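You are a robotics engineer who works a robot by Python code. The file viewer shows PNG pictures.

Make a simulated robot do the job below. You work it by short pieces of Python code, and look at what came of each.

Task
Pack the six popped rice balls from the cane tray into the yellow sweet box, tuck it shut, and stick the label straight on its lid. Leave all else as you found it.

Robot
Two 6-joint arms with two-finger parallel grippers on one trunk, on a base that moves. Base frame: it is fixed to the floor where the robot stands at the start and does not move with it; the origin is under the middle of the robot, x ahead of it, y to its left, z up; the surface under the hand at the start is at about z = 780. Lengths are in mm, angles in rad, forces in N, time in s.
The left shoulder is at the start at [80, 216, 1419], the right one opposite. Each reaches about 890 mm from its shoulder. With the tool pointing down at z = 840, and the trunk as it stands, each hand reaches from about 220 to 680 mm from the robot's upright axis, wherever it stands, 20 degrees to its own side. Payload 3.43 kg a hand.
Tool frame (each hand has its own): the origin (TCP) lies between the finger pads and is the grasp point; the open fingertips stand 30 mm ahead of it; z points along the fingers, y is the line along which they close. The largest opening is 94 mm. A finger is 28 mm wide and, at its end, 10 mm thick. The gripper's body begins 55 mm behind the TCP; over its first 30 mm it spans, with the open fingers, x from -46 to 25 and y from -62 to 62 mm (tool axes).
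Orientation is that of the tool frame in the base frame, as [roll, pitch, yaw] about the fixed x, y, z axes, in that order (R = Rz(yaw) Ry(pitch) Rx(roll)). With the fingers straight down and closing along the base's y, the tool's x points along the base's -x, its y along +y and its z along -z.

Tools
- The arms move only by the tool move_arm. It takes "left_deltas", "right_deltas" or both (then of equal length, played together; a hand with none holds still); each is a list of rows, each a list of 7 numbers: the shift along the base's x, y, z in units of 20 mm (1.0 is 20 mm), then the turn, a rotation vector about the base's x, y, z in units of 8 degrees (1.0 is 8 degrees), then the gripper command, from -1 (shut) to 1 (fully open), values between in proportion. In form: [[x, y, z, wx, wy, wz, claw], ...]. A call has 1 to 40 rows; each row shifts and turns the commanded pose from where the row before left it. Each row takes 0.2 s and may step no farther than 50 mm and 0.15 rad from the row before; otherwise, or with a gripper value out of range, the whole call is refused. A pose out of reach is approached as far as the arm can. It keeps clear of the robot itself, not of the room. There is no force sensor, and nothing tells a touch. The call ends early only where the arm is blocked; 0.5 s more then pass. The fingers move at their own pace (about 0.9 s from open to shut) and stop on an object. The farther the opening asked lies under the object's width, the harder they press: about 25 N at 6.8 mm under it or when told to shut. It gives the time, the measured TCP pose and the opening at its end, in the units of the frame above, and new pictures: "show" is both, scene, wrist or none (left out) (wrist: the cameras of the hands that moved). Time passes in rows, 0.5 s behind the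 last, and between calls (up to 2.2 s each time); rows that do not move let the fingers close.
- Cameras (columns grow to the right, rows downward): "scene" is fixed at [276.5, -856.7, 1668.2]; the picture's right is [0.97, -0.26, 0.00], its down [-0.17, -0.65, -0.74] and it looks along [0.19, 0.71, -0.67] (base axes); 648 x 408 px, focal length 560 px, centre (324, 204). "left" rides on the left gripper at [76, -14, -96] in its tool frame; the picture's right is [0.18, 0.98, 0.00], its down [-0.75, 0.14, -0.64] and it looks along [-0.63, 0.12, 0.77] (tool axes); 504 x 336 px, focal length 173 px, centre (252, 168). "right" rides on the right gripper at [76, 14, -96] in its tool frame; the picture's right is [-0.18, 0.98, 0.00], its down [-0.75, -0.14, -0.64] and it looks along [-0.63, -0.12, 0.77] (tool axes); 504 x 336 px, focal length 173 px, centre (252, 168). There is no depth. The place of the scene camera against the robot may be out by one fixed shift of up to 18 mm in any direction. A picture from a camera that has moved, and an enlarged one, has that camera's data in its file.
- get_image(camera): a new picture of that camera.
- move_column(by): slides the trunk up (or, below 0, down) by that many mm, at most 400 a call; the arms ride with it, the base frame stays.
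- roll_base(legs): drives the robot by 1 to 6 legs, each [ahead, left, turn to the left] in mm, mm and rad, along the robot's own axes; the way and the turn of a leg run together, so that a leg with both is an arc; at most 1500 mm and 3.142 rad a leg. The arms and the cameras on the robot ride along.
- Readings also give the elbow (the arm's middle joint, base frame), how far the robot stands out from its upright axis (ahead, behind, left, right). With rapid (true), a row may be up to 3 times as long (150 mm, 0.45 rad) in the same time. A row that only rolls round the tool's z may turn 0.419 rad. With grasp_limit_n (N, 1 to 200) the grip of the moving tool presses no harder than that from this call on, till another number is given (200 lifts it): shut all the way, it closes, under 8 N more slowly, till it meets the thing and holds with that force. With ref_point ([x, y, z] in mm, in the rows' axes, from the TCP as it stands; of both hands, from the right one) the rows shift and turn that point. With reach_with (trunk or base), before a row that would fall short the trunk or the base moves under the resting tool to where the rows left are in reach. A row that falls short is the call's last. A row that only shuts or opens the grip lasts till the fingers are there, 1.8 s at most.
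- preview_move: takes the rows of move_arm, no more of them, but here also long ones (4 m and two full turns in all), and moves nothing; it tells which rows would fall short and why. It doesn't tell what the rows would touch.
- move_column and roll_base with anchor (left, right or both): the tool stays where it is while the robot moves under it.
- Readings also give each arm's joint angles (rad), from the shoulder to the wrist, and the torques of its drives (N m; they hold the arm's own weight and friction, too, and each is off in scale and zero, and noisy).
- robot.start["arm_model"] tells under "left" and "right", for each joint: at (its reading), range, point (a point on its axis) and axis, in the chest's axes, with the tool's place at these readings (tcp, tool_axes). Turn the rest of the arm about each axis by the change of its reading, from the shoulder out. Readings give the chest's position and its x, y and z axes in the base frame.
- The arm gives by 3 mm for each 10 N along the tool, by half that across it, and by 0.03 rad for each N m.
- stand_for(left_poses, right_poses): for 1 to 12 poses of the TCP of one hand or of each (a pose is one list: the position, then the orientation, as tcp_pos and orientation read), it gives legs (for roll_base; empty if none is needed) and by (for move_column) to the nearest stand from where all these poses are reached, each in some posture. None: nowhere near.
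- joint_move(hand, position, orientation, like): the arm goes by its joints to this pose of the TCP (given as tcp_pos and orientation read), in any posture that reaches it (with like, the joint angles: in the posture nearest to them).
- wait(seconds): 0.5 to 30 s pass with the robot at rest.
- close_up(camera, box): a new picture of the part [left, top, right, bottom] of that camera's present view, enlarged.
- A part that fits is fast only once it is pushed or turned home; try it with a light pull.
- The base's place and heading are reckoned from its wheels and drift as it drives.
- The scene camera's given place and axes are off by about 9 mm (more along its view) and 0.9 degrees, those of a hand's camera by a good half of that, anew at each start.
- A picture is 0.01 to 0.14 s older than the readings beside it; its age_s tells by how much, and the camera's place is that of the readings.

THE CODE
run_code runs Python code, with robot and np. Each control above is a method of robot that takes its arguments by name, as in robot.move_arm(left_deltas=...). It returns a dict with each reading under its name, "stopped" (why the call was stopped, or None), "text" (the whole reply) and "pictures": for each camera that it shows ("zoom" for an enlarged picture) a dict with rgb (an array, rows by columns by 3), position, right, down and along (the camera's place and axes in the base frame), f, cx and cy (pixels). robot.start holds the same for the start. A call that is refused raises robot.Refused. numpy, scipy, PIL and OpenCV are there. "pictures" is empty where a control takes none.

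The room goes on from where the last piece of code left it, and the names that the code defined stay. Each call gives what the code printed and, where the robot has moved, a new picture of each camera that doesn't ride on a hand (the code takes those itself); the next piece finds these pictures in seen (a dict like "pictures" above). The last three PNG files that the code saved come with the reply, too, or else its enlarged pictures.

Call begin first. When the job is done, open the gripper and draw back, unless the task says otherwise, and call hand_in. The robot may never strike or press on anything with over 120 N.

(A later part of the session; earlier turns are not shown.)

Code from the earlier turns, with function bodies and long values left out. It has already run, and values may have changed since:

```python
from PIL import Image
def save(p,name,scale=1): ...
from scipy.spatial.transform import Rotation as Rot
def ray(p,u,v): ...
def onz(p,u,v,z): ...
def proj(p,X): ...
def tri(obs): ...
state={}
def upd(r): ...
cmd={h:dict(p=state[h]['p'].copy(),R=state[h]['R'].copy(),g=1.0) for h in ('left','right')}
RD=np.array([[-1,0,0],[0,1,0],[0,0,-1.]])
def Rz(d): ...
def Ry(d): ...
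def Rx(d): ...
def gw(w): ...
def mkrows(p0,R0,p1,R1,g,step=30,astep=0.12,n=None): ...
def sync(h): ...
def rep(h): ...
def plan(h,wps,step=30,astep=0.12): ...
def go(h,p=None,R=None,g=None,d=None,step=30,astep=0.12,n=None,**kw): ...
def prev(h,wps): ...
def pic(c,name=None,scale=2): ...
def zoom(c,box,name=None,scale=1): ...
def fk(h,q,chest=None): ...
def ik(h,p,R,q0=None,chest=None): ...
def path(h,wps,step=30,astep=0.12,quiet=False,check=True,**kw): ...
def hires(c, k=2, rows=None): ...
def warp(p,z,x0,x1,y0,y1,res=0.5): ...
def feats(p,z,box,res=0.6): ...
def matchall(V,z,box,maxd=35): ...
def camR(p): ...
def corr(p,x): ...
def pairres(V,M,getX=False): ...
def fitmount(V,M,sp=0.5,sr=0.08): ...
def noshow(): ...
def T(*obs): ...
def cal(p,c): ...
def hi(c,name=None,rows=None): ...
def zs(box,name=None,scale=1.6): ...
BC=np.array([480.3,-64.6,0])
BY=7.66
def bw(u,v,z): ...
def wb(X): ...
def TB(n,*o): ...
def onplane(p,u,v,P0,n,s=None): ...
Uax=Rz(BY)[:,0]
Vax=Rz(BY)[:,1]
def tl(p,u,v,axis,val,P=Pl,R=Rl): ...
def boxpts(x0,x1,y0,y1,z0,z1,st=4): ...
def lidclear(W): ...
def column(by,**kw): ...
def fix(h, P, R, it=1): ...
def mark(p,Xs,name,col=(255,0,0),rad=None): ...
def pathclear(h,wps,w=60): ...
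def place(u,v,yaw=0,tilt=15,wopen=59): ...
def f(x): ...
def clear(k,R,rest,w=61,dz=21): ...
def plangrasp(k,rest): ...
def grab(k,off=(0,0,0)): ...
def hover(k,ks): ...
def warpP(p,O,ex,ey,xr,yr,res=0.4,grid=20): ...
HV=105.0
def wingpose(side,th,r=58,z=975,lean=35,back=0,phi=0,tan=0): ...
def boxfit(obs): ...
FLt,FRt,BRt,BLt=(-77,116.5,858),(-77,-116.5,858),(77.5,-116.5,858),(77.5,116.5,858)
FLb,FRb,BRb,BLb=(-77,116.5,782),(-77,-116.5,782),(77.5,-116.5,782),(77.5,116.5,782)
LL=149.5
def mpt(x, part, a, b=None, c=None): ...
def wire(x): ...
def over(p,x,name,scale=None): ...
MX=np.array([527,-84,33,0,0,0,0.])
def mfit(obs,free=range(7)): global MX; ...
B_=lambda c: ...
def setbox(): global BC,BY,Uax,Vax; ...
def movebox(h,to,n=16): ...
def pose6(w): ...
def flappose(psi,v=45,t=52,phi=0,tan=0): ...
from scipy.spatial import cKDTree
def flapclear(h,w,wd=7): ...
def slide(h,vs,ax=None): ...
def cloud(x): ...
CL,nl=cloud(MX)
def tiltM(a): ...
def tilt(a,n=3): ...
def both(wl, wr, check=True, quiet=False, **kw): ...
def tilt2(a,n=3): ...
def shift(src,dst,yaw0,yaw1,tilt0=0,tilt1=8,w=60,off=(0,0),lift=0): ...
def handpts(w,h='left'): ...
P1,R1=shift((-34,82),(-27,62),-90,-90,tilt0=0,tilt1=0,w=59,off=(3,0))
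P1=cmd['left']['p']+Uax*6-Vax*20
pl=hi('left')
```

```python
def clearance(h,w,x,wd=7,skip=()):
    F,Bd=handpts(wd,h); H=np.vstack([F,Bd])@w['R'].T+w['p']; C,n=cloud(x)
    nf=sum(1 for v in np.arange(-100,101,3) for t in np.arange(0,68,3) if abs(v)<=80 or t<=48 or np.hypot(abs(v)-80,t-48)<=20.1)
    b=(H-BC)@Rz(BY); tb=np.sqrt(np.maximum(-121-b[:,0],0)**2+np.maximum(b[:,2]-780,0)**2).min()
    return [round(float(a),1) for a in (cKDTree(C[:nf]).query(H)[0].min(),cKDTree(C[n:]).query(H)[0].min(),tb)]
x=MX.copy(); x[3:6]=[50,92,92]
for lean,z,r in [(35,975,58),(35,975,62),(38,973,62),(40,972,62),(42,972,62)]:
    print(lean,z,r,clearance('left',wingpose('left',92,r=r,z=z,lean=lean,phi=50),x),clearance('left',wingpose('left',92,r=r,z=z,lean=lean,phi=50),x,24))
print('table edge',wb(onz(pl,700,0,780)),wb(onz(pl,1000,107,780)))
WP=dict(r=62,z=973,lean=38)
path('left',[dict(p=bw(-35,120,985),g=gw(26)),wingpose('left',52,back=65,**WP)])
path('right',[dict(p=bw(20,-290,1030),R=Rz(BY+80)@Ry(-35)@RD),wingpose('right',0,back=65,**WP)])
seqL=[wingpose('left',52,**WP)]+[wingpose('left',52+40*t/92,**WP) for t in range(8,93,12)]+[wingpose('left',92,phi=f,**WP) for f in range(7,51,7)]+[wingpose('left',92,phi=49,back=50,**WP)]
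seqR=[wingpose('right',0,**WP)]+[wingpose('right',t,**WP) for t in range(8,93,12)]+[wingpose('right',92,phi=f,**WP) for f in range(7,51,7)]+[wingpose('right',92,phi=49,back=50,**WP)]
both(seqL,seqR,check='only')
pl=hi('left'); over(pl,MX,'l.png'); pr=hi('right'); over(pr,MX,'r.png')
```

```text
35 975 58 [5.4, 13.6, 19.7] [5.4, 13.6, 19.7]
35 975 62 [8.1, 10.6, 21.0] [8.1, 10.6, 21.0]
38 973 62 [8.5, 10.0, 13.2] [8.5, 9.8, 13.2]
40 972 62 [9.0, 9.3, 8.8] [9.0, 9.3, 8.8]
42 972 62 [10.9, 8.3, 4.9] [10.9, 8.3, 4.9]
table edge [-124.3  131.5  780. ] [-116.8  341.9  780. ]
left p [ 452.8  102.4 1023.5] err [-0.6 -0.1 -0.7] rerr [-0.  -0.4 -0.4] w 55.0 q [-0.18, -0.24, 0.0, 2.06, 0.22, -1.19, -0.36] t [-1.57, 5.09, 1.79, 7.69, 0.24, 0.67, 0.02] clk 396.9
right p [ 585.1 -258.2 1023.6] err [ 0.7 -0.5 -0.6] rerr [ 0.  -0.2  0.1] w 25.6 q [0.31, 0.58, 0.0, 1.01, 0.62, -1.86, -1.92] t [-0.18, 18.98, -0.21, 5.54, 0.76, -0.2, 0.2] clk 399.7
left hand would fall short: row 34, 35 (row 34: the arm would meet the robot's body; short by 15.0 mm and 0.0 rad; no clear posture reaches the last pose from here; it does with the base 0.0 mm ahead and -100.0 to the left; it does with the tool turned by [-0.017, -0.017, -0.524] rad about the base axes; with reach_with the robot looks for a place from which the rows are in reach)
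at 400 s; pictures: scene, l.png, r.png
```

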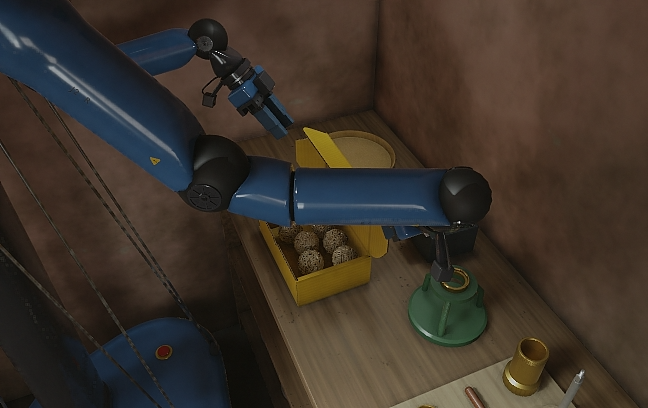

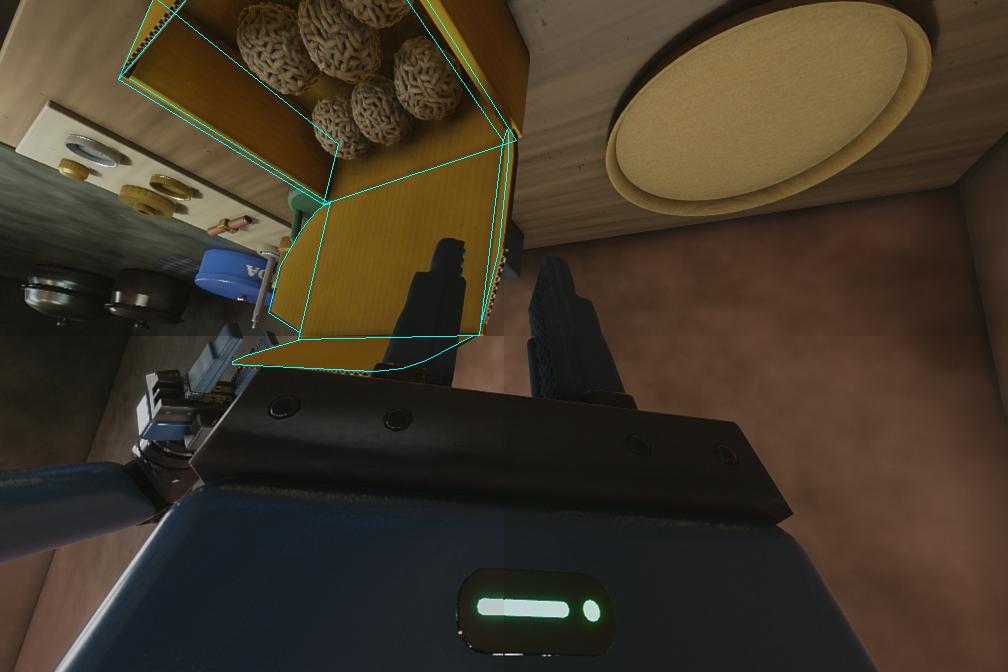

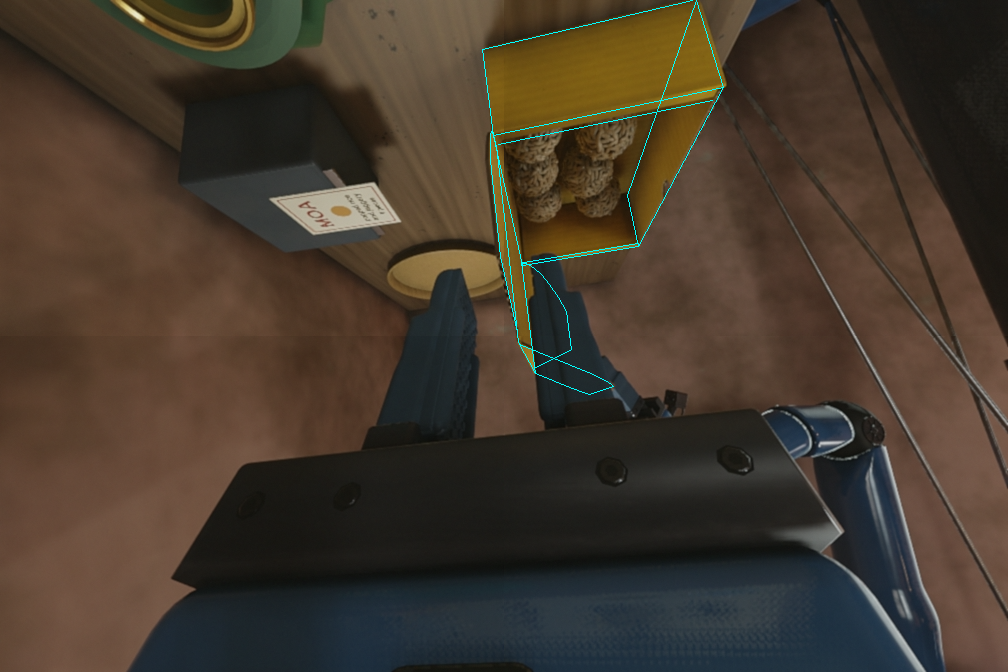

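```python
def yawed(w,a,up=0):
    tip=w['p']+w['R'][:,2]*25; Q=Rz(a)@Rot.from_rotvec(Vax*np.radians(up)).as_matrix(); R=Q@w['R']; return dict(p=tip-R[:,2]*25,R=R)
sL=[wingpose('left',52,**WP)]+[wingpose('left',t,**WP) for t in (72,92)]+[wingpose('left',92,phi=f,**WP) for f in (16,33,50)]
for name,ret in dict(a=[wingpose('left',92,phi=50,back=20,**WP),yawed(wingpose('left',92,phi=50,back=40,**WP),-10),yawed(wingpose('left',92,phi=50,back=55,**WP),-25)],
                     b=[wingpose('left',92,phi=50,back=30,**WP)],c=[wingpose('left',92,phi=50,back=15,**WP),yawed(wingpose('left',92,phi=50,back=35,**WP),-12),yawed(wingpose('left',92,phi=50,back=55,**WP),-20)]).items():
    print(name); prev('left',sL+ret)
sR=[wingpose('right',0,**WP)]+[wingpose('right',t,**WP) for t in (30,60,92)]+[wingpose('right',92,phi=f,**WP) for f in (16,33,50)]
prev('right',sR+[wingpose('right',92,phi=50,back=60,**WP)]);
```

```text
a
21 left hand would fall short: row 16, 17 (row 16: the arm would meet the robot's body; short by 3.0 mm and 0.017 rad; another posture of the arm reaches the last pose; with reach_with the robot looks for a place from which the rows are in reach)
b
17 left hand would fall short: row 16, 17 (row 16: the arm would meet the robot's body; short by 3.0 mm and 0.017 rad; no clear posture reaches the last pose from here; it does with the base 0.0 mm ahead and -100.0 to the left; it does with the tool turned by [-0.035, 0.175, -0.192] rad about the base axes; with reach_with the robot looks for a place from which the rows are in reach)
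c
20 left hand would fall short: row 16, 17 (row 16: the arm would meet the robot's body; short by 3.0 mm and 0.017 rad; another posture of the arm reaches the last pose; with reach_with the robot looks for a place from which the rows are in reach)
24 every row is in reach
at 400 s; pictures: scene
```

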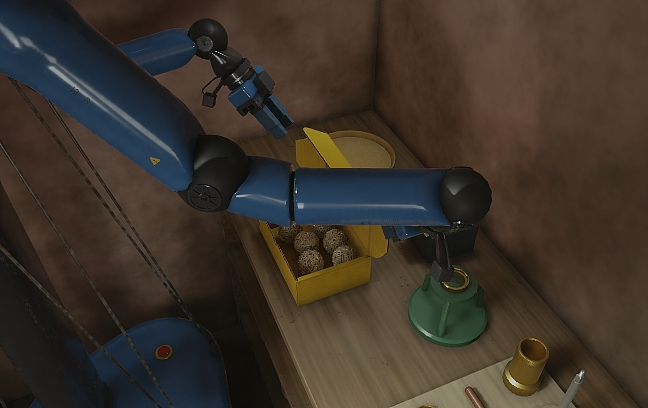

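```python
go('left',**wingpose('left',52,back=85,**WP),quiet=True); go('right',**wingpose('right',0,back=85,**WP),quiet=True)
column(-60,anchor='both')
r=robot.roll_base(legs=[[-40,-85,0]],anchor='both'); upd(r); print(r['text']); sync('left'); sync('right')
pl=hi('left'); over(pl,MX,'l.png'); pr=hi('right'); over(pr,MX,'r.png')
```

```text
chest [0.0, -0.0, 1460.3] None [ 442.2  109.5 1037.8] [ 587.6 -270.  1040.7]
clock: 406.0
left_tcp_pos: [441.1, 105.6, 1038.3]
left_orientation: [3.141, 0.669, 2.61]
left_gripper_width: 26.1
left_joint angles: [0.143, -0.122, 0.0, 2.14, 0.398, -1.47, -0.602]
left_joint torques: [-1.25, 6.13, 1.8, 7.18, 0.32, 0.67, 0.0]
left_elbow: [32.5, 128.2, 1096.9]
right_tcp_pos: [586.7, -271.1, 1041.8]
right_orientation: [3.142, 0.662, -1.43]
right_gripper_width: 25.6
right_joint angles: [0.164, 0.663, 0.0, 1.042, 0.66, -1.862, -1.731]
right_joint torques: [-0.2, 20.45, -0.09, 5.51, 0.73, -0.08, 0.15]
right_elbow: [285.3, -344.4, 1198.3]
trunk travel left (down, up): [-792.0, 48.0]
robot x, y, heading: [-40.8, -92.6, -0.002]
stands out: [688.0, 375.0, 361.0, 364.0]
chest position: [-40.8, -87.0, 1461.6]
chest axes: [[1.0, 0.0004, -0.0005], [-0.0004, 1.0, -0.0003], [0.0005, 0.0003, 1.0]]
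at 406 s; pictures: scene, l.png, r.png
```

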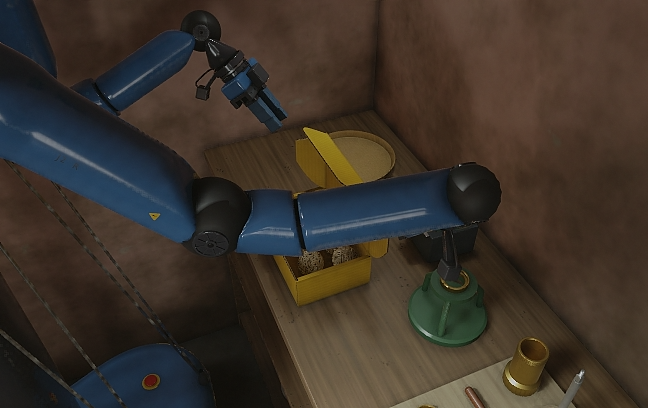

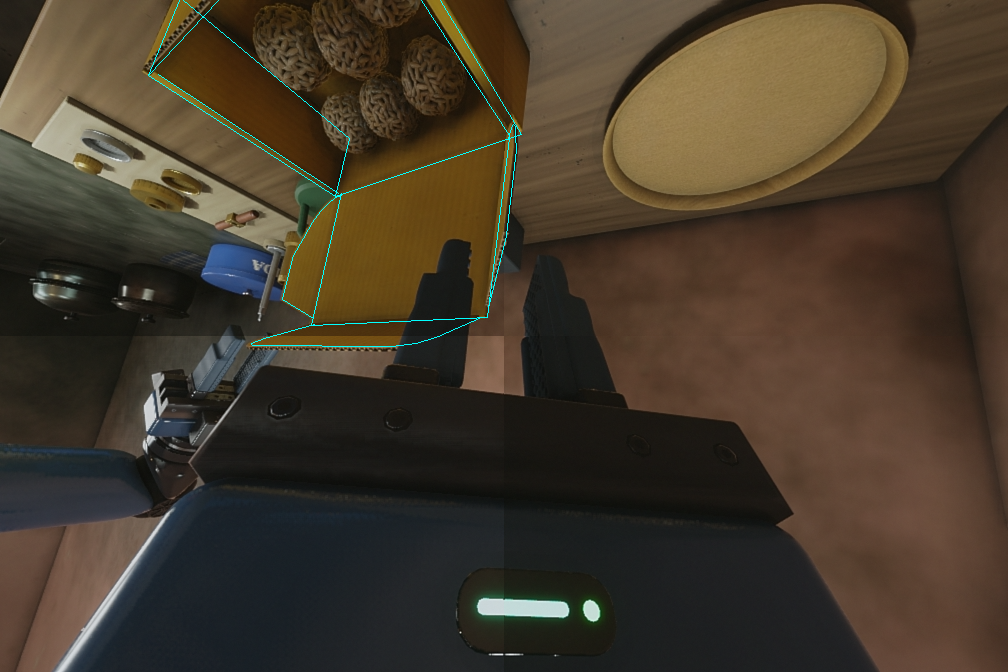

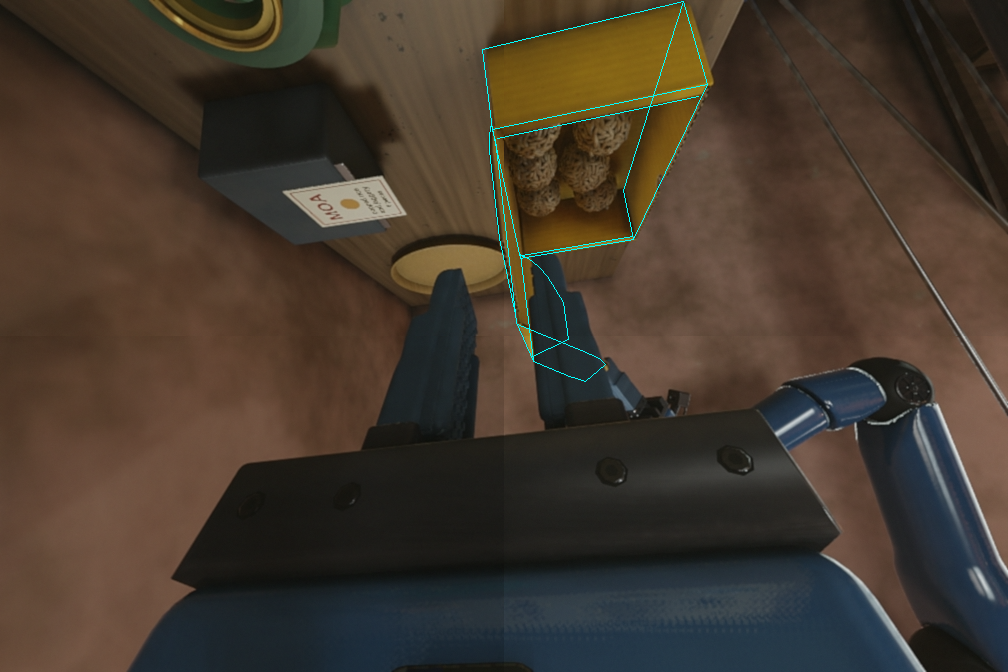

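```python
seqL=[wingpose('left',52,**WP)]+[wingpose('left',52+40*t/92,**WP) for t in (23,46,69,92)]+[wingpose('left',92,phi=f,**WP) for f in range(13,53,13)]+[wingpose('left',92,phi=52,back=60,**WP)]
seqR=[wingpose('right',0,**WP)]+[wingpose('right',t,**WP) for t in (23,46,69,92)]+[wingpose('right',92,phi=f,**WP) for f in range(13,53,13)]+[wingpose('right',92,phi=52,back=60,**WP)]
both(seqL,seqR,check='only')
both([wingpose('left',52,back=50,**WP),dict(n=2)],[wingpose('right',0,back=50,**WP),{}])
def rebase(h,k=0.85):
    cmd[h]['p']=cmd[h]['p']+k*(state[h]['p']-cmd[h]['p'])
rebase('left'); rebase('right')
both([dict(step=12,**wingpose('left',52,**WP))],[wingpose('right',0,**WP)])
pl=hi('left'); over(pl,MX,'l.png'); pr=hi('right'); over(pr,MX,'r.png')
```

```text
every row is in reach
left p [ 461.    97.5 1012.6] err [-0.4 -0.4  0.2] rerr [-0.1 -0.2  0.1] w 26.1 q [0.1, -0.09, 0.0, 2.02, 0.38, -1.38, -0.59] t [-1.13, 6.81, 1.83, 7.52, 0.32, 0.69, -0.03] clk 407.1
right p [ 582.2 -249.5 1011.2] err [-1.  -0.9 -1.2] rerr [-0.1 -0.1  0.1] w 25.6 q [0.13, 0.64, 0.0, 0.99, 0.65, -1.78, -1.75] t [-0.17, 20.03, -0.07, 5.57, 0.77, -0.16, 0.19] clk 407.1
left p [487.6  83.4 973.7] err [-0.4  1.   0.7] rerr [-0.1 -0.2  0.1] w 26.1 q [0.05, -0.04, 0.0, 1.85, 0.36, -1.24, -0.59] t [-0.9, 7.84, 1.82, 7.59, 0.31, 0.61, -0.03] clk 408.6
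right p [ 579.3 -218.   972. ] err [ 0.4  0.1 -1. ] rerr [-0.1 -0.1  0.1] w 25.6 q [0.07, 0.63, 0.0, 0.88, 0.65, -1.66, -1.77] t [-0.22, 20.25, -0.09, 5.61, 0.8, -0.15, 0.2] clk 408.6
at 409 s; pictures: scene, l.png, r.png
```

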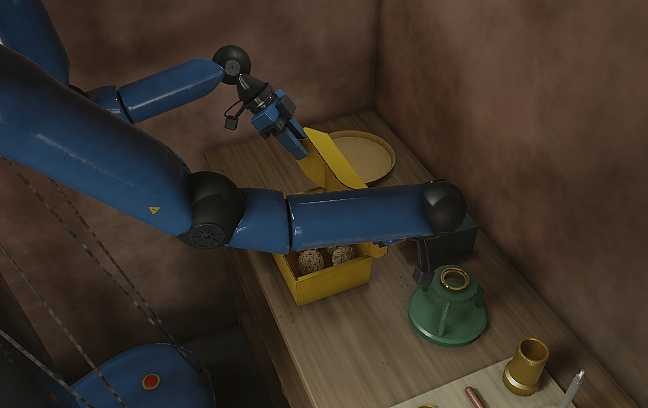

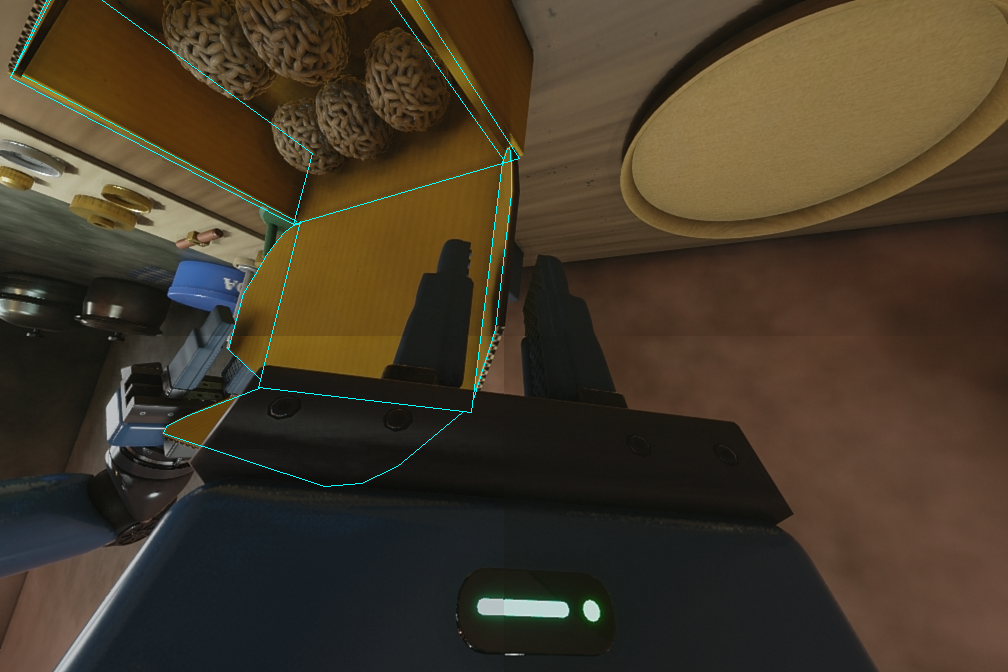

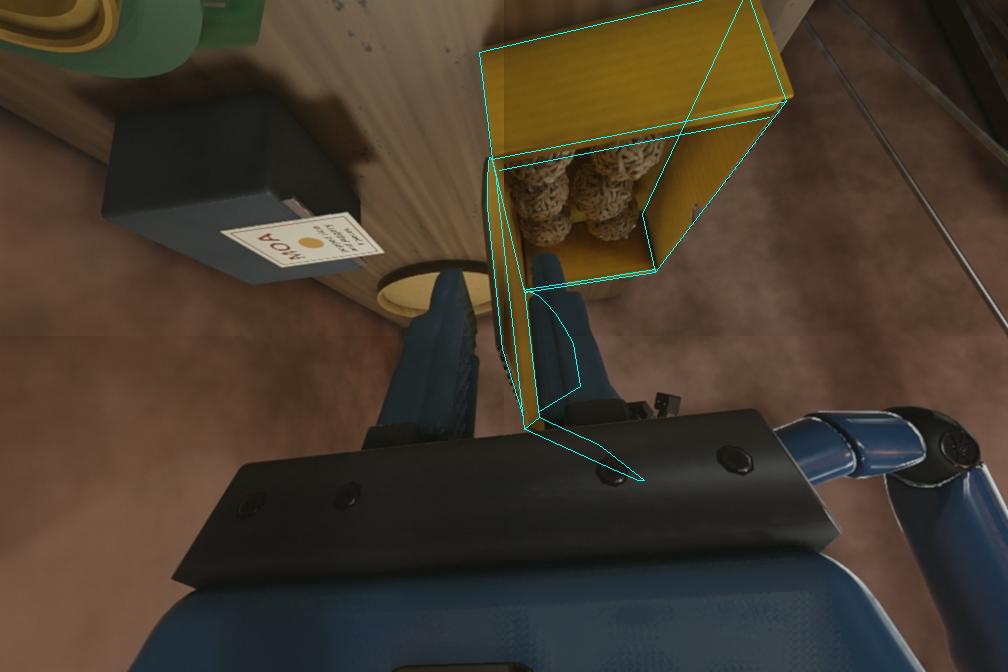

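```python
both([dict(g=gw(4),n=5)],[dict(g=gw(4))],grasp_limit_n=25)
ts=np.linspace(0,1,20)[1:]
both([wingpose('left',52+41*t,**WP) for t in ts],[wingpose('right',93*t,**WP) for t in ts])
MX[4:6]=93
pl=hi('left'); over(pl,MX,'l.png'); pr=hi('right'); over(pr,MX,'r.png'); Z=zs([250,100,420,320]); over(Z,MX,'z.png')
```

```text
left p [488.1  83.5 973.9] err [0.1 1.1 0.9] rerr [-0.1 -0.1  0.2] w 6.2 q [0.05, -0.04, 0.0, 1.85, 0.36, -1.24, -0.59] t [-1.36, 8.95, 1.8, 7.57, 0.46, 0.76, -0.04] clk 410.4
right p [ 579.8 -218.5  972.2] err [ 0.9 -0.4 -0.8] rerr [-0.1 -0.   0.2] w 6.4 q [0.07, 0.63, 0.0, 0.88, 0.65, -1.66, -1.77] t [-0.58, 20.72, -0.09, 5.6, 1.0, -0.13, 0.2] clk 410.4
left p [480.9  41.2 973.2] err [0.2 1.6 0.2] rerr [ 0.  0. -0.] w 6.2 q [-0.34, -0.05, 0.0, 1.86, -0.34, -1.23, 0.55] t [-1.4, 8.56, 1.84, 7.0, -0.18, 0.76, -0.07] clk 414.6
right p [ 509.3 -163.   972.4] err [ 0.6 -1.  -0.6] rerr [-0.1 -0.1  0. ] w 6.4 q [-0.36, 0.04, 0.0, 1.76, -0.19, -1.16, 0.29] t [-0.52, 11.27, -0.1, 6.14, -0.07, 0.75, 0.16] clk 414.6
at 415 s; pictures: scene, l.png, r.png, z.png
```

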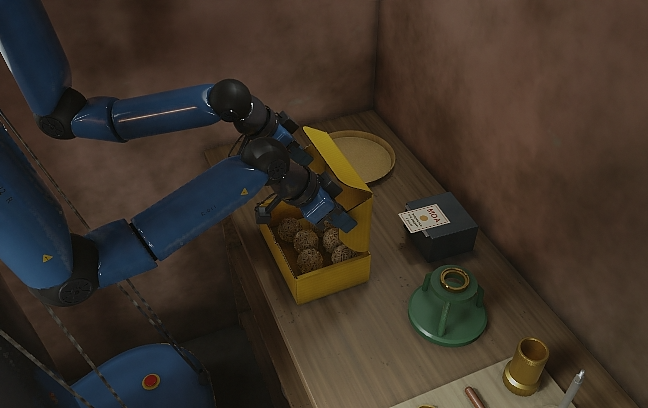

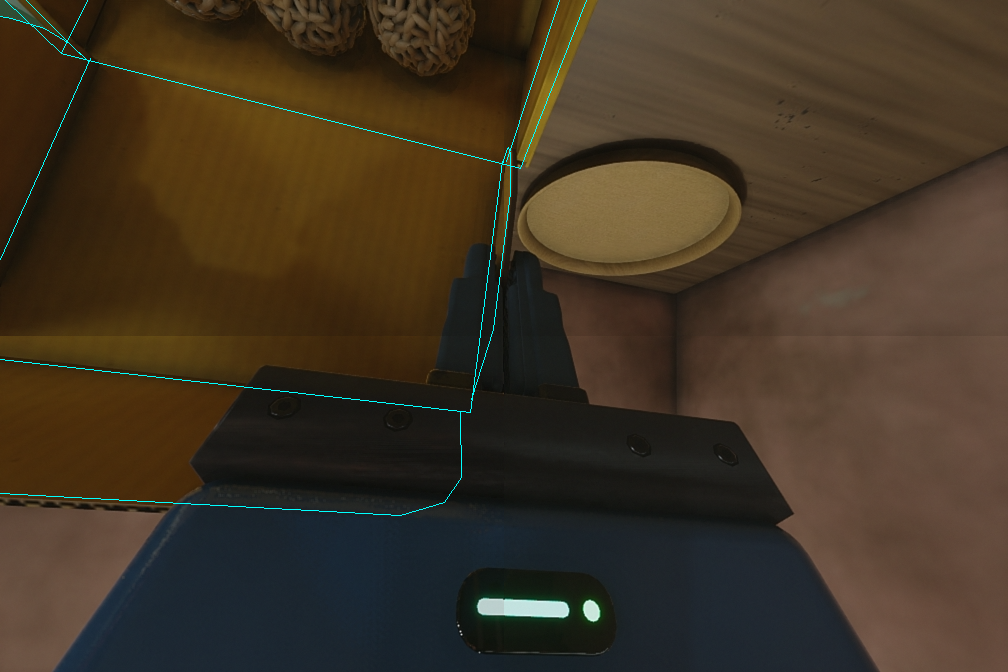

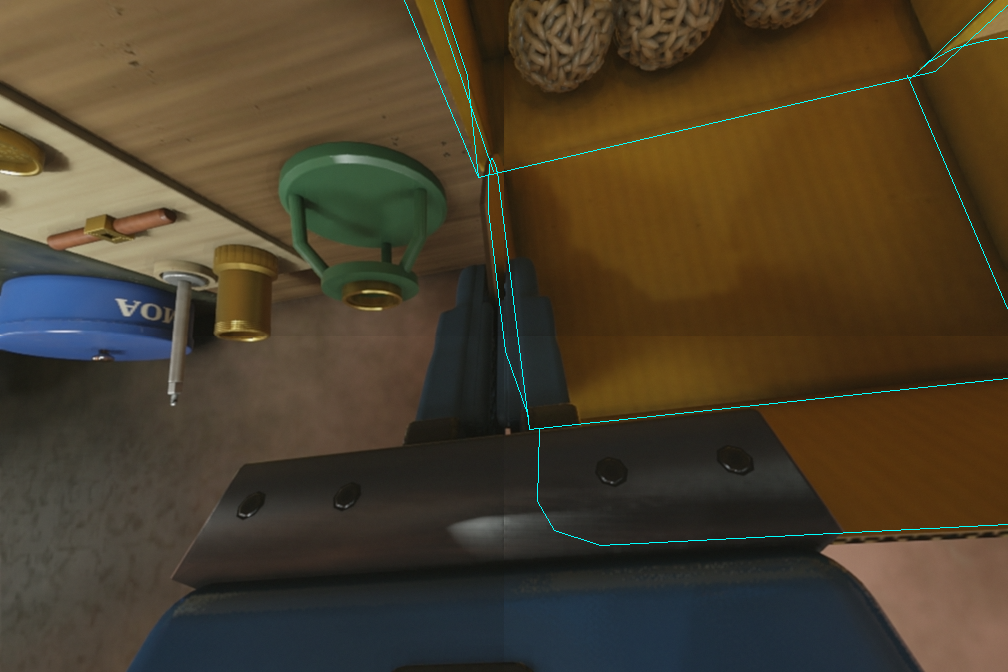

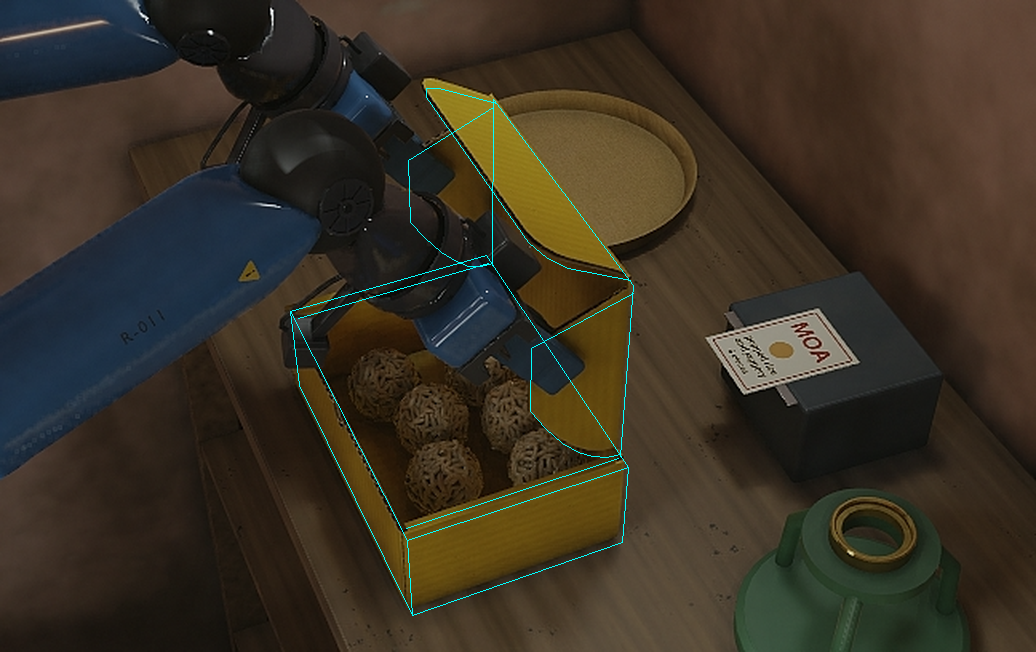

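```python
both([wingpose('left',96,**WP),dict(g=gw(1),n=4)],[wingpose('right',96,**WP),dict(g=gw(1))])
def hingeviews(name):
    a=zoom('left',[215,30,335,110+40]); b=zoom('right',[170,30,290,110+40])
    Image.fromarray(np.clip(np.hstack([a['rgb'],b['rgb']])*1.5,0,255).astype(np.uint8)).resize((1512,504),Image.LANCZOS).save(name)
hingeviews('h0.png')
both([wingpose('left',96,phi=f,**WP) for f in range(3,19,3)],[wingpose('right',96,phi=f,**WP) for f in range(3,19,3)])
hingeviews('h1.png')
MX[3]=18; Z=zs([250,100,420,320]); over(Z,MX,'z.png')
```

```text
left p [481.6  37.5 973.3] err [0.2 1.1 0.3] rerr [ 0.1 -0.   0.4] w 6.2 q [-0.36, -0.03, 0.0, 1.84, -0.38, -1.26, 0.63] t [-1.83, 7.48, 1.82, 7.09, -0.08, 0.65, -0.09] clk 415.6
right p [ 508.3 -158.1  973.3] err [-0.2  0.6  0.3] rerr [-0.  0. -0.] w 6.4 q [-0.39, 0.04, 0.0, 1.75, -0.24, -1.18, 0.38] t [-0.71, 12.05, -0.02, 6.88, -0.09, 1.13, 0.13] clk 415.6
left p [448.6  32.5 949.5] err [-0.3  0.6  1.2] rerr [ 0.2 -0.2  0. ] w 6.2 q [-0.5, -0.21, 0.0, 1.79, -0.77, -0.9, 1.03] t [-2.05, 5.28, 1.86, 6.5, -0.43, 0.65, -0.04] clk 417.3
right p [ 475.3 -162.9  949.7] err [-0.7  0.3  1.4] rerr [-0.  -0.2 -0.1] w 6.4 q [-0.45, -0.16, 0.0, 1.74, -0.52, -0.71, 0.68] t [-0.74, 6.23, -0.02, 6.16, -0.3, 0.79, 0.2] clk 417.3
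at 417 s; pictures: scene, h0.png, h1.png, z.png
```

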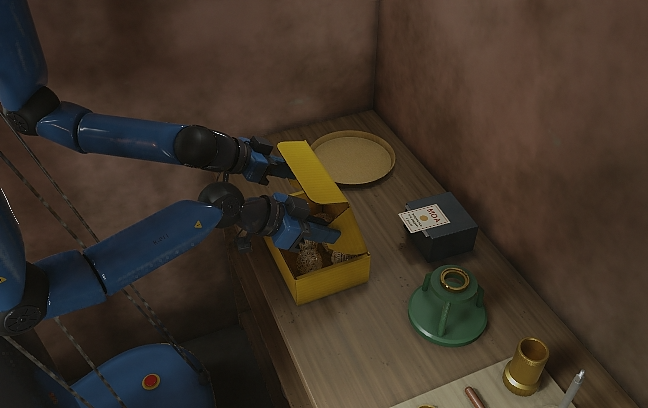

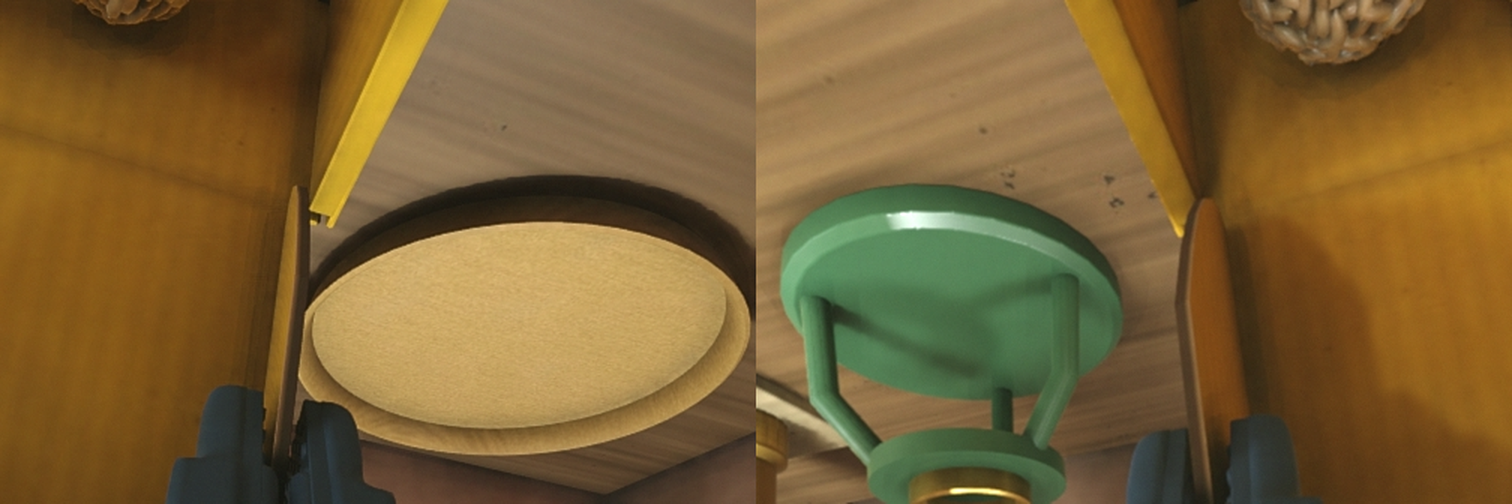

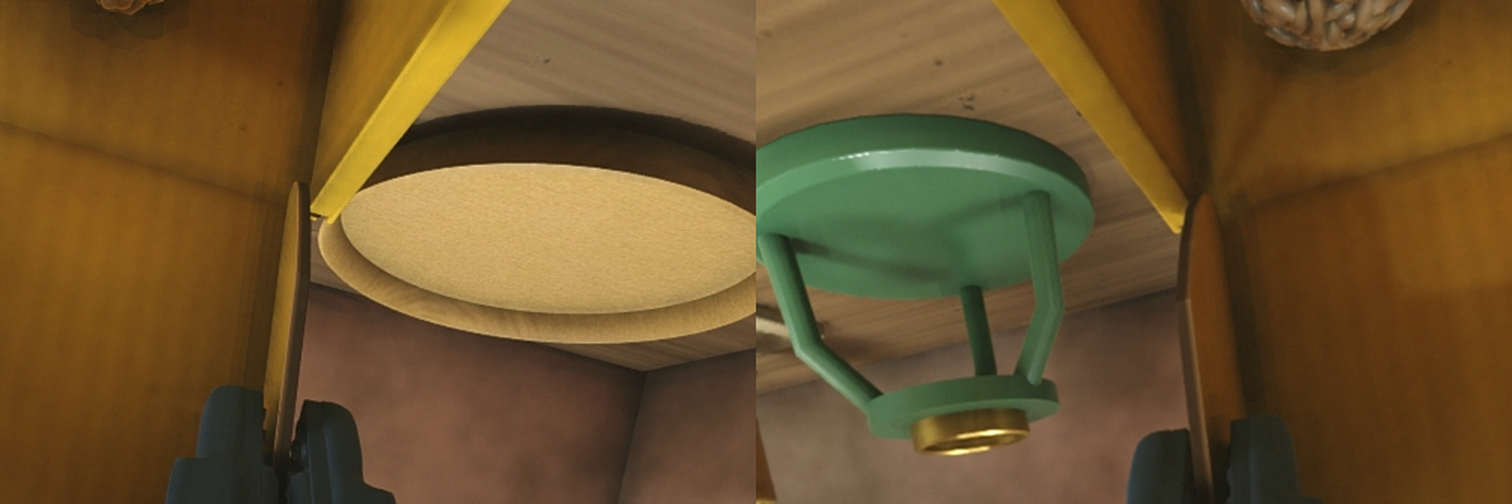

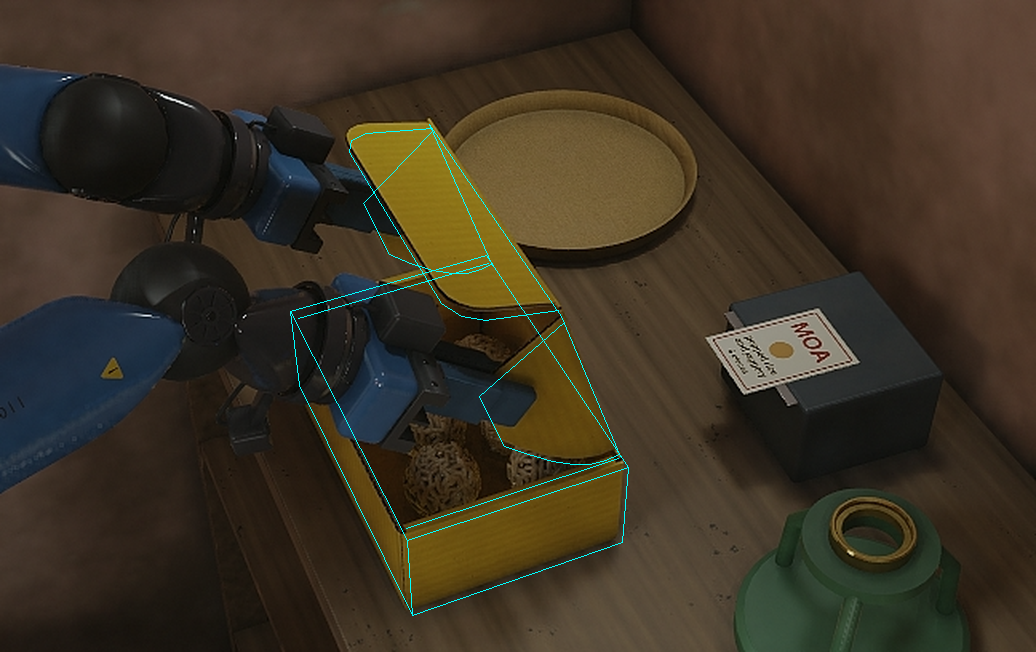

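```python
both([wingpose('left',96,phi=f,**WP) for f in range(21,37,3)],[wingpose('right',96,phi=f,**WP) for f in range(21,37,3)])
hingeviews('h0.png')
MX[3]=36; Z=zs([250,100,420,320]); over(Z,MX,'z.png')
```

```text
left p [424.4  28.9 915.7] err [-1.2  0.2  1.1] rerr [-0.2 -0.2  0.5] w 6.2 q [-0.63, -0.25, 0.0, 1.53, -1.46, -0.8, 1.78] t [-1.66, 3.58, 1.82, 5.65, -0.39, 0.21, -0.07] clk 419.1
right p [ 451.6 -166.9  915.4] err [-1.  -0.4  0.8] rerr [-0.1 -0.   0.1] w 6.4 q [-0.52, -0.22, 0.0, 1.51, -1.52, -0.43, 1.71] t [0.04, 6.13, -0.02, 6.39, -0.42, 0.14, 0.14] clk 419.1
at 419 s; pictures: scene, h0.png, z.png
```

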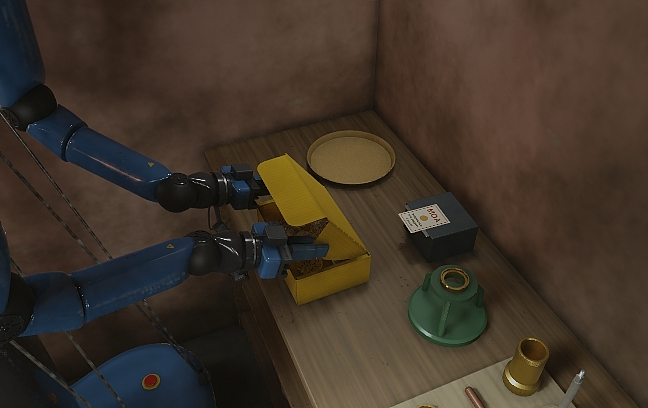

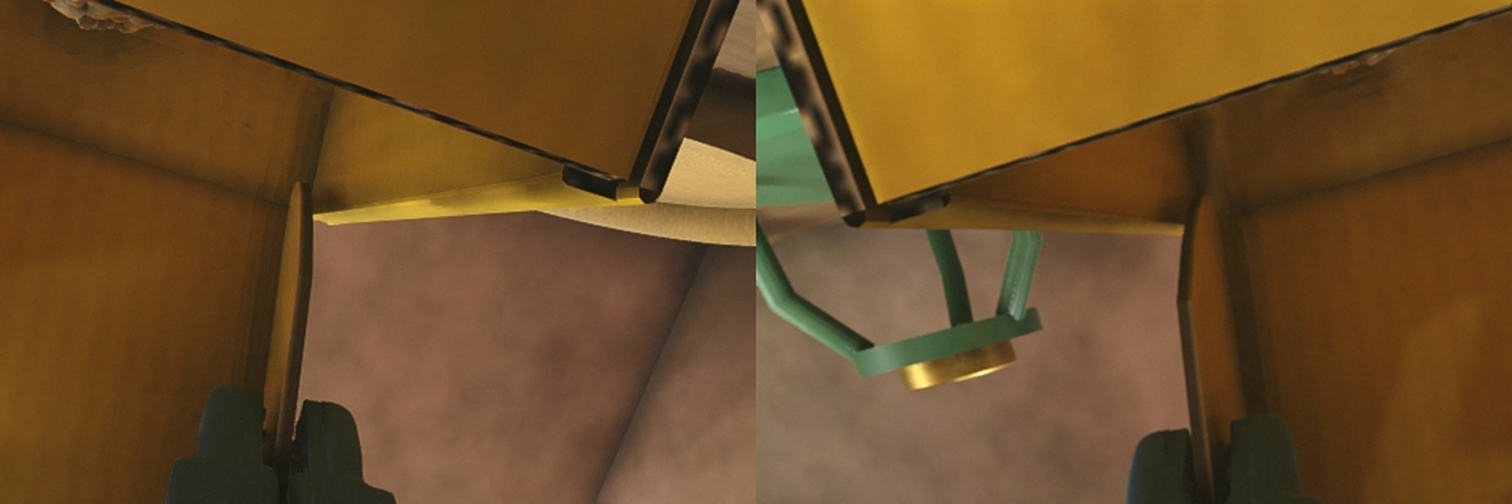

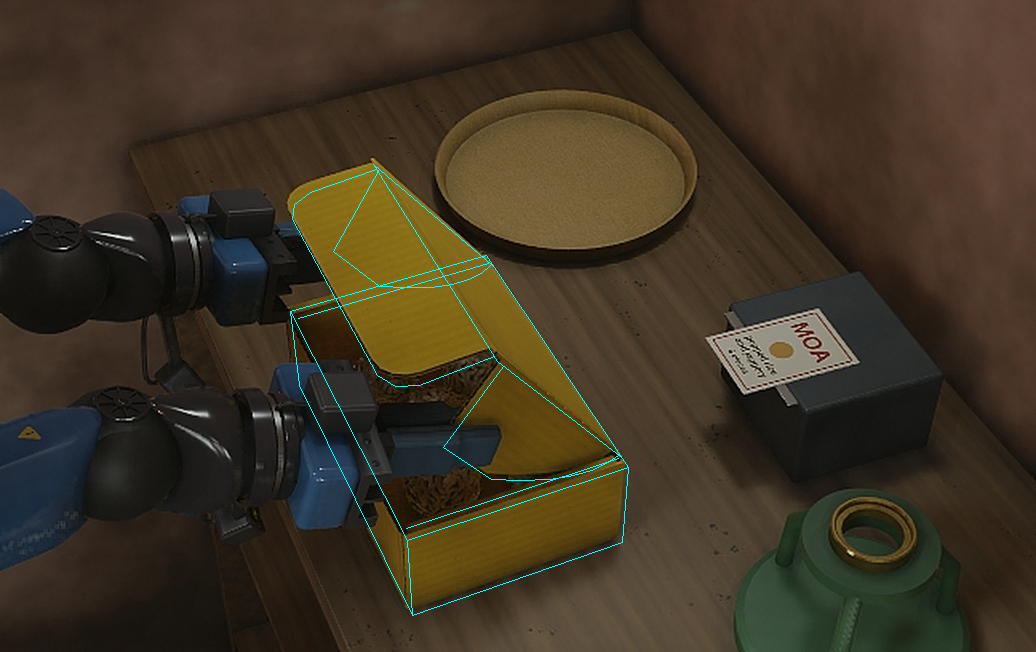

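```python
fs=[39,42,45,48,50]
both([wingpose('left',96,phi=f,**WP) for f in fs],[wingpose('right',96,phi=f,**WP) for f in fs])
both([wingpose('left',91,phi=50,**WP),dict(n=2)],[wingpose('right',91,phi=50,**WP),{}])
MX[3:6]=[50,90,90]; Z=zs([250,130,400,320],'z0.png'); over(Z,MX,'z.png')
```

```text
left p [415.5  28.3 884.3] err [ 0.3  1.  -0. ] rerr [-0.1  0.   0.4] w 6.2 q [-0.68, -0.16, 0.0, 1.15, -1.95, -0.99, 2.33] t [-1.17, 5.03, 1.84, 5.86, -0.77, -0.26, -0.09] clk 420.4
right p [ 440.6 -166.6  884.6] err [-1.7  1.3  0.3] rerr [-0.1 -0.2  0.1] w 6.4 q [-0.55, -0.14, 0.0, 1.13, -2.36, -0.7, 2.59] t [-0.16, 6.21, -0.02, 4.93, -0.49, -0.53, 0.12] clk 420.4
left p [414.7  33.2 884.1] err [0.4 0.6 0. ] rerr [-0.   0.2  0.1] w 6.2 q [-0.63, -0.19, 0.0, 1.18, -2.04, -0.91, 2.31] t [-2.04, 3.47, 1.8, 5.13, -0.65, -0.62, 0.04] clk 421.1
right p [ 443.2 -172.6  884. ] err [ 0.4  0.7 -0.1] rerr [-0.3 -0.1  0.2] w 6.4 q [-0.48, -0.16, 0.0, 1.15, -2.53, -0.64, 2.65] t [-0.96, 5.16, -0.01, 5.21, -0.31, -1.08, 0.12] clk 421.1
at 421 s; pictures: scene, z0.png, z.png
```

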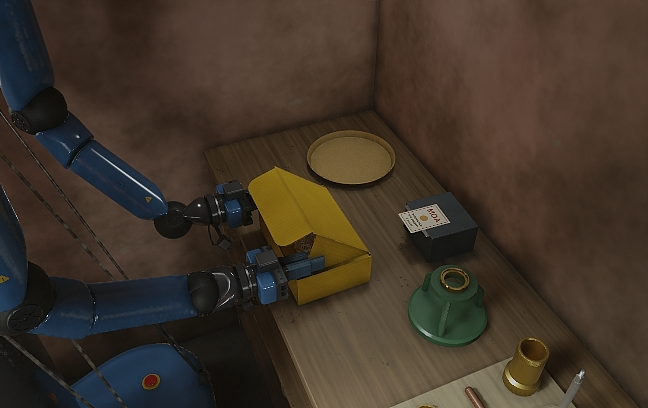

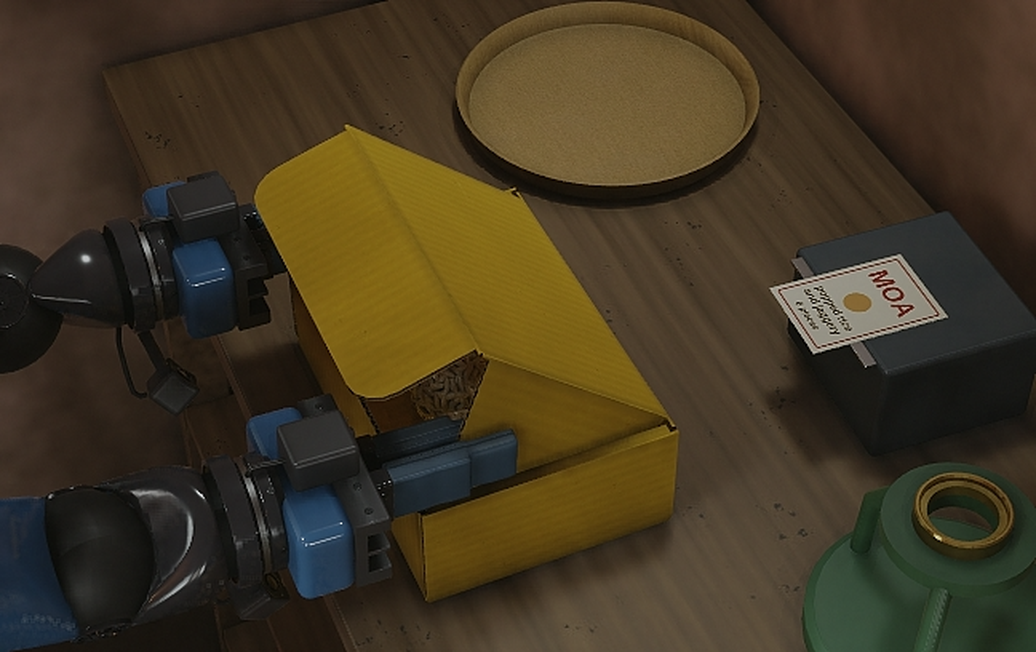

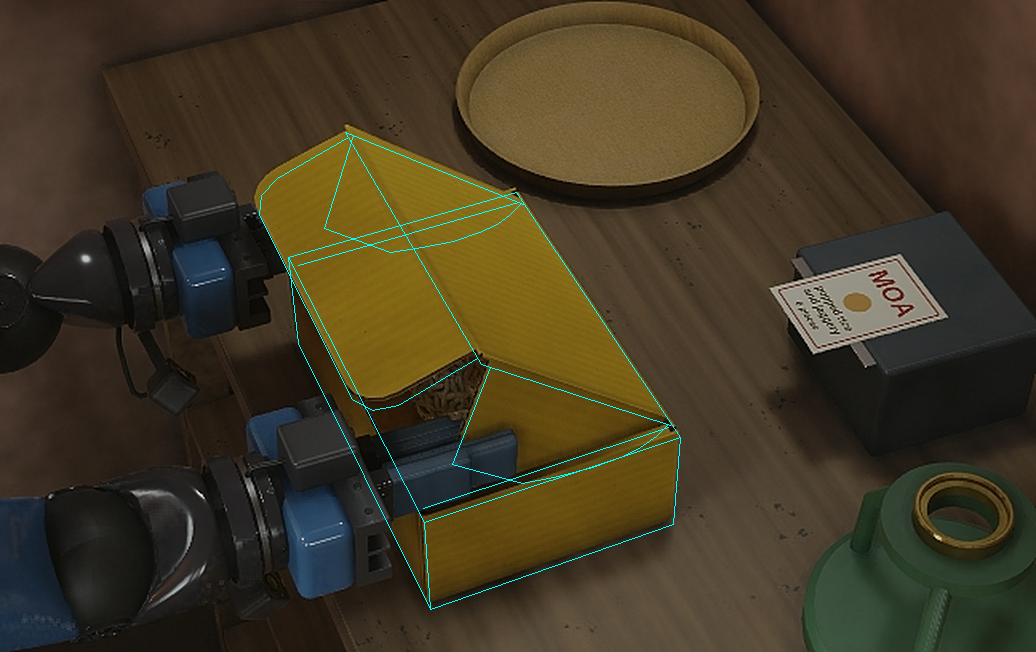

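```python
go('right',g=gw(18),n=4)
Z=zs([250,130,400,320],'z0.png')
go('left',g=gw(18),n=6)
Z=zs([250,130,400,320],'z.png')
```

```text
right p [ 443.3 -172.6  883.8] err [ 0.5  0.7 -0.3] rerr [-0.3 -0.1  0.1] w 18.2 q [-0.48, -0.16, 0.0, 1.14, -2.53, -0.64, 2.65] t [-0.28, 5.45, -0.13, 5.07, -0.38, -1.06, 0.18] clk 422.4
left p [414.6  33.3 883.8] err [ 0.3  0.7 -0.3] rerr [-0.1  0.2  0.2] w 18.2 q [-0.63, -0.19, 0.0, 1.18, -2.05, -0.91, 2.32] t [-1.21, 3.92, 1.86, 5.92, -0.81, -0.81, -0.01] clk 424.2
at 424 s; pictures: scene, z0.png, z.png
```

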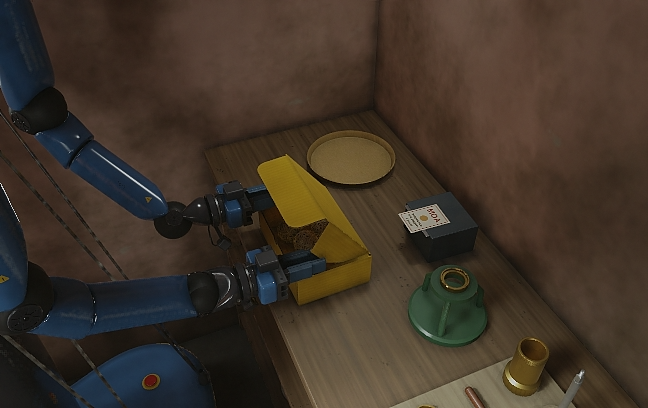

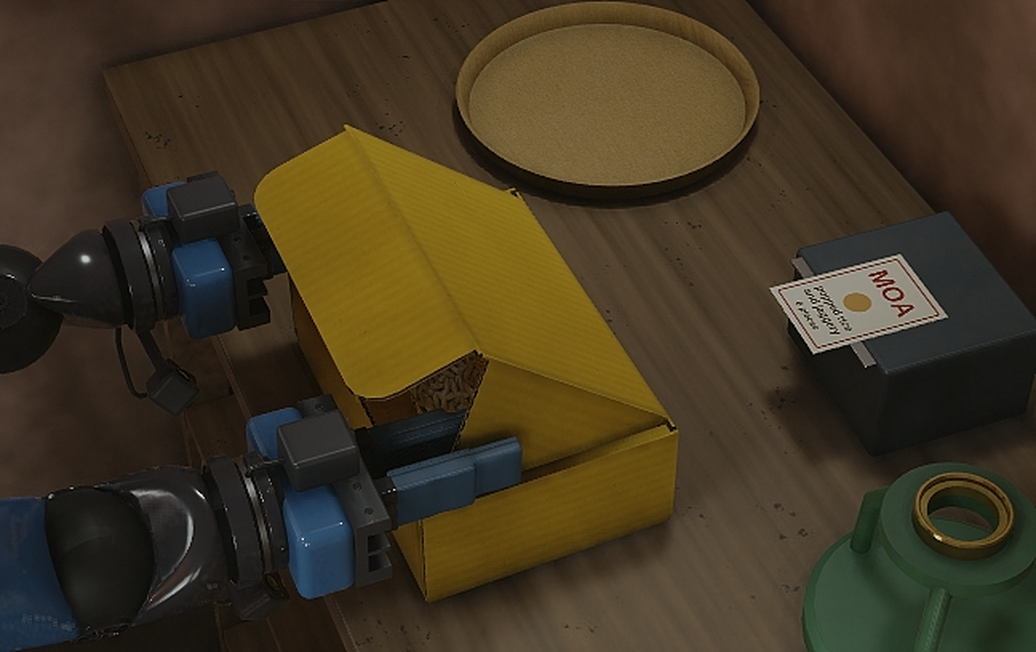

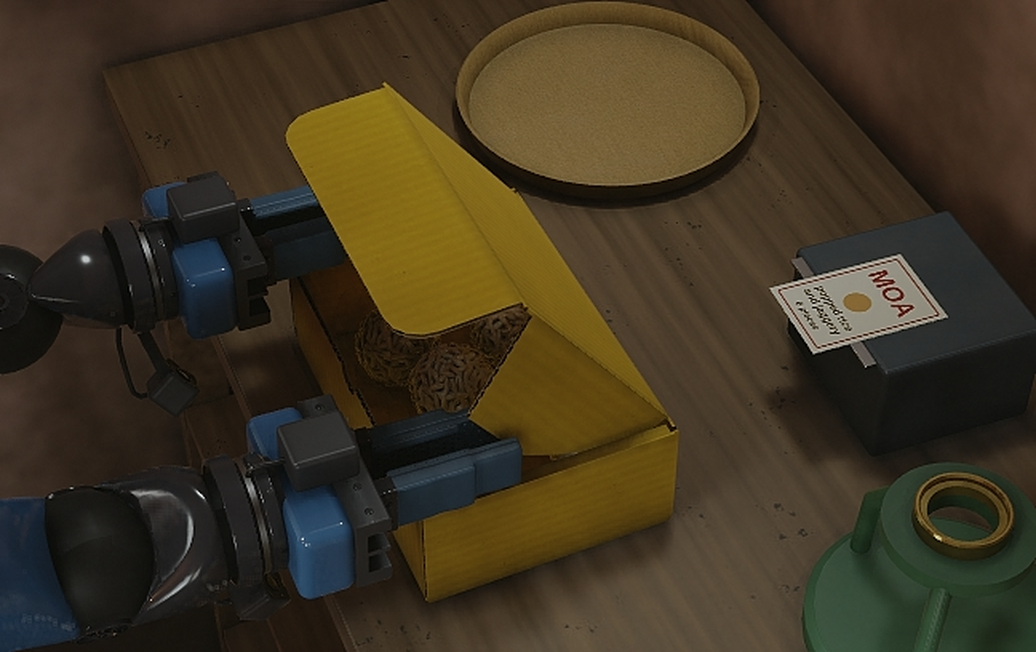

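```python
hingeviews('h0.png')
Zw=zs([300,225,385,290],'z.png')
mfit([(Z,421,515,B_(FRt)),(Z,429,601,B_(FRb)),(Z,678,429,B_(BRt)),(Z,671,520,B_(BRb)),(Z,386,84,('lid',HV,LL)),(Z,527,305,('lid',-HV,LL)),(Z,470,415,('R',65,119)),(Z,399,334,('flap',-88,64.5))],free=[0,1,2,3,6])
```

```text
cx,cy,yaw,phi,thL,thR,psi [480.6 -58.5   7.7  36.   90.   90.   61.5] res [ 1.3  0.1 -0.2  0.5  0.2  1.3  0.5 -1.  -0.4 -1.2 -0.1  1.9 -1.5 -1.6
  0.3 -0.1]
at 424 s; pictures: h0.png, z.png
```

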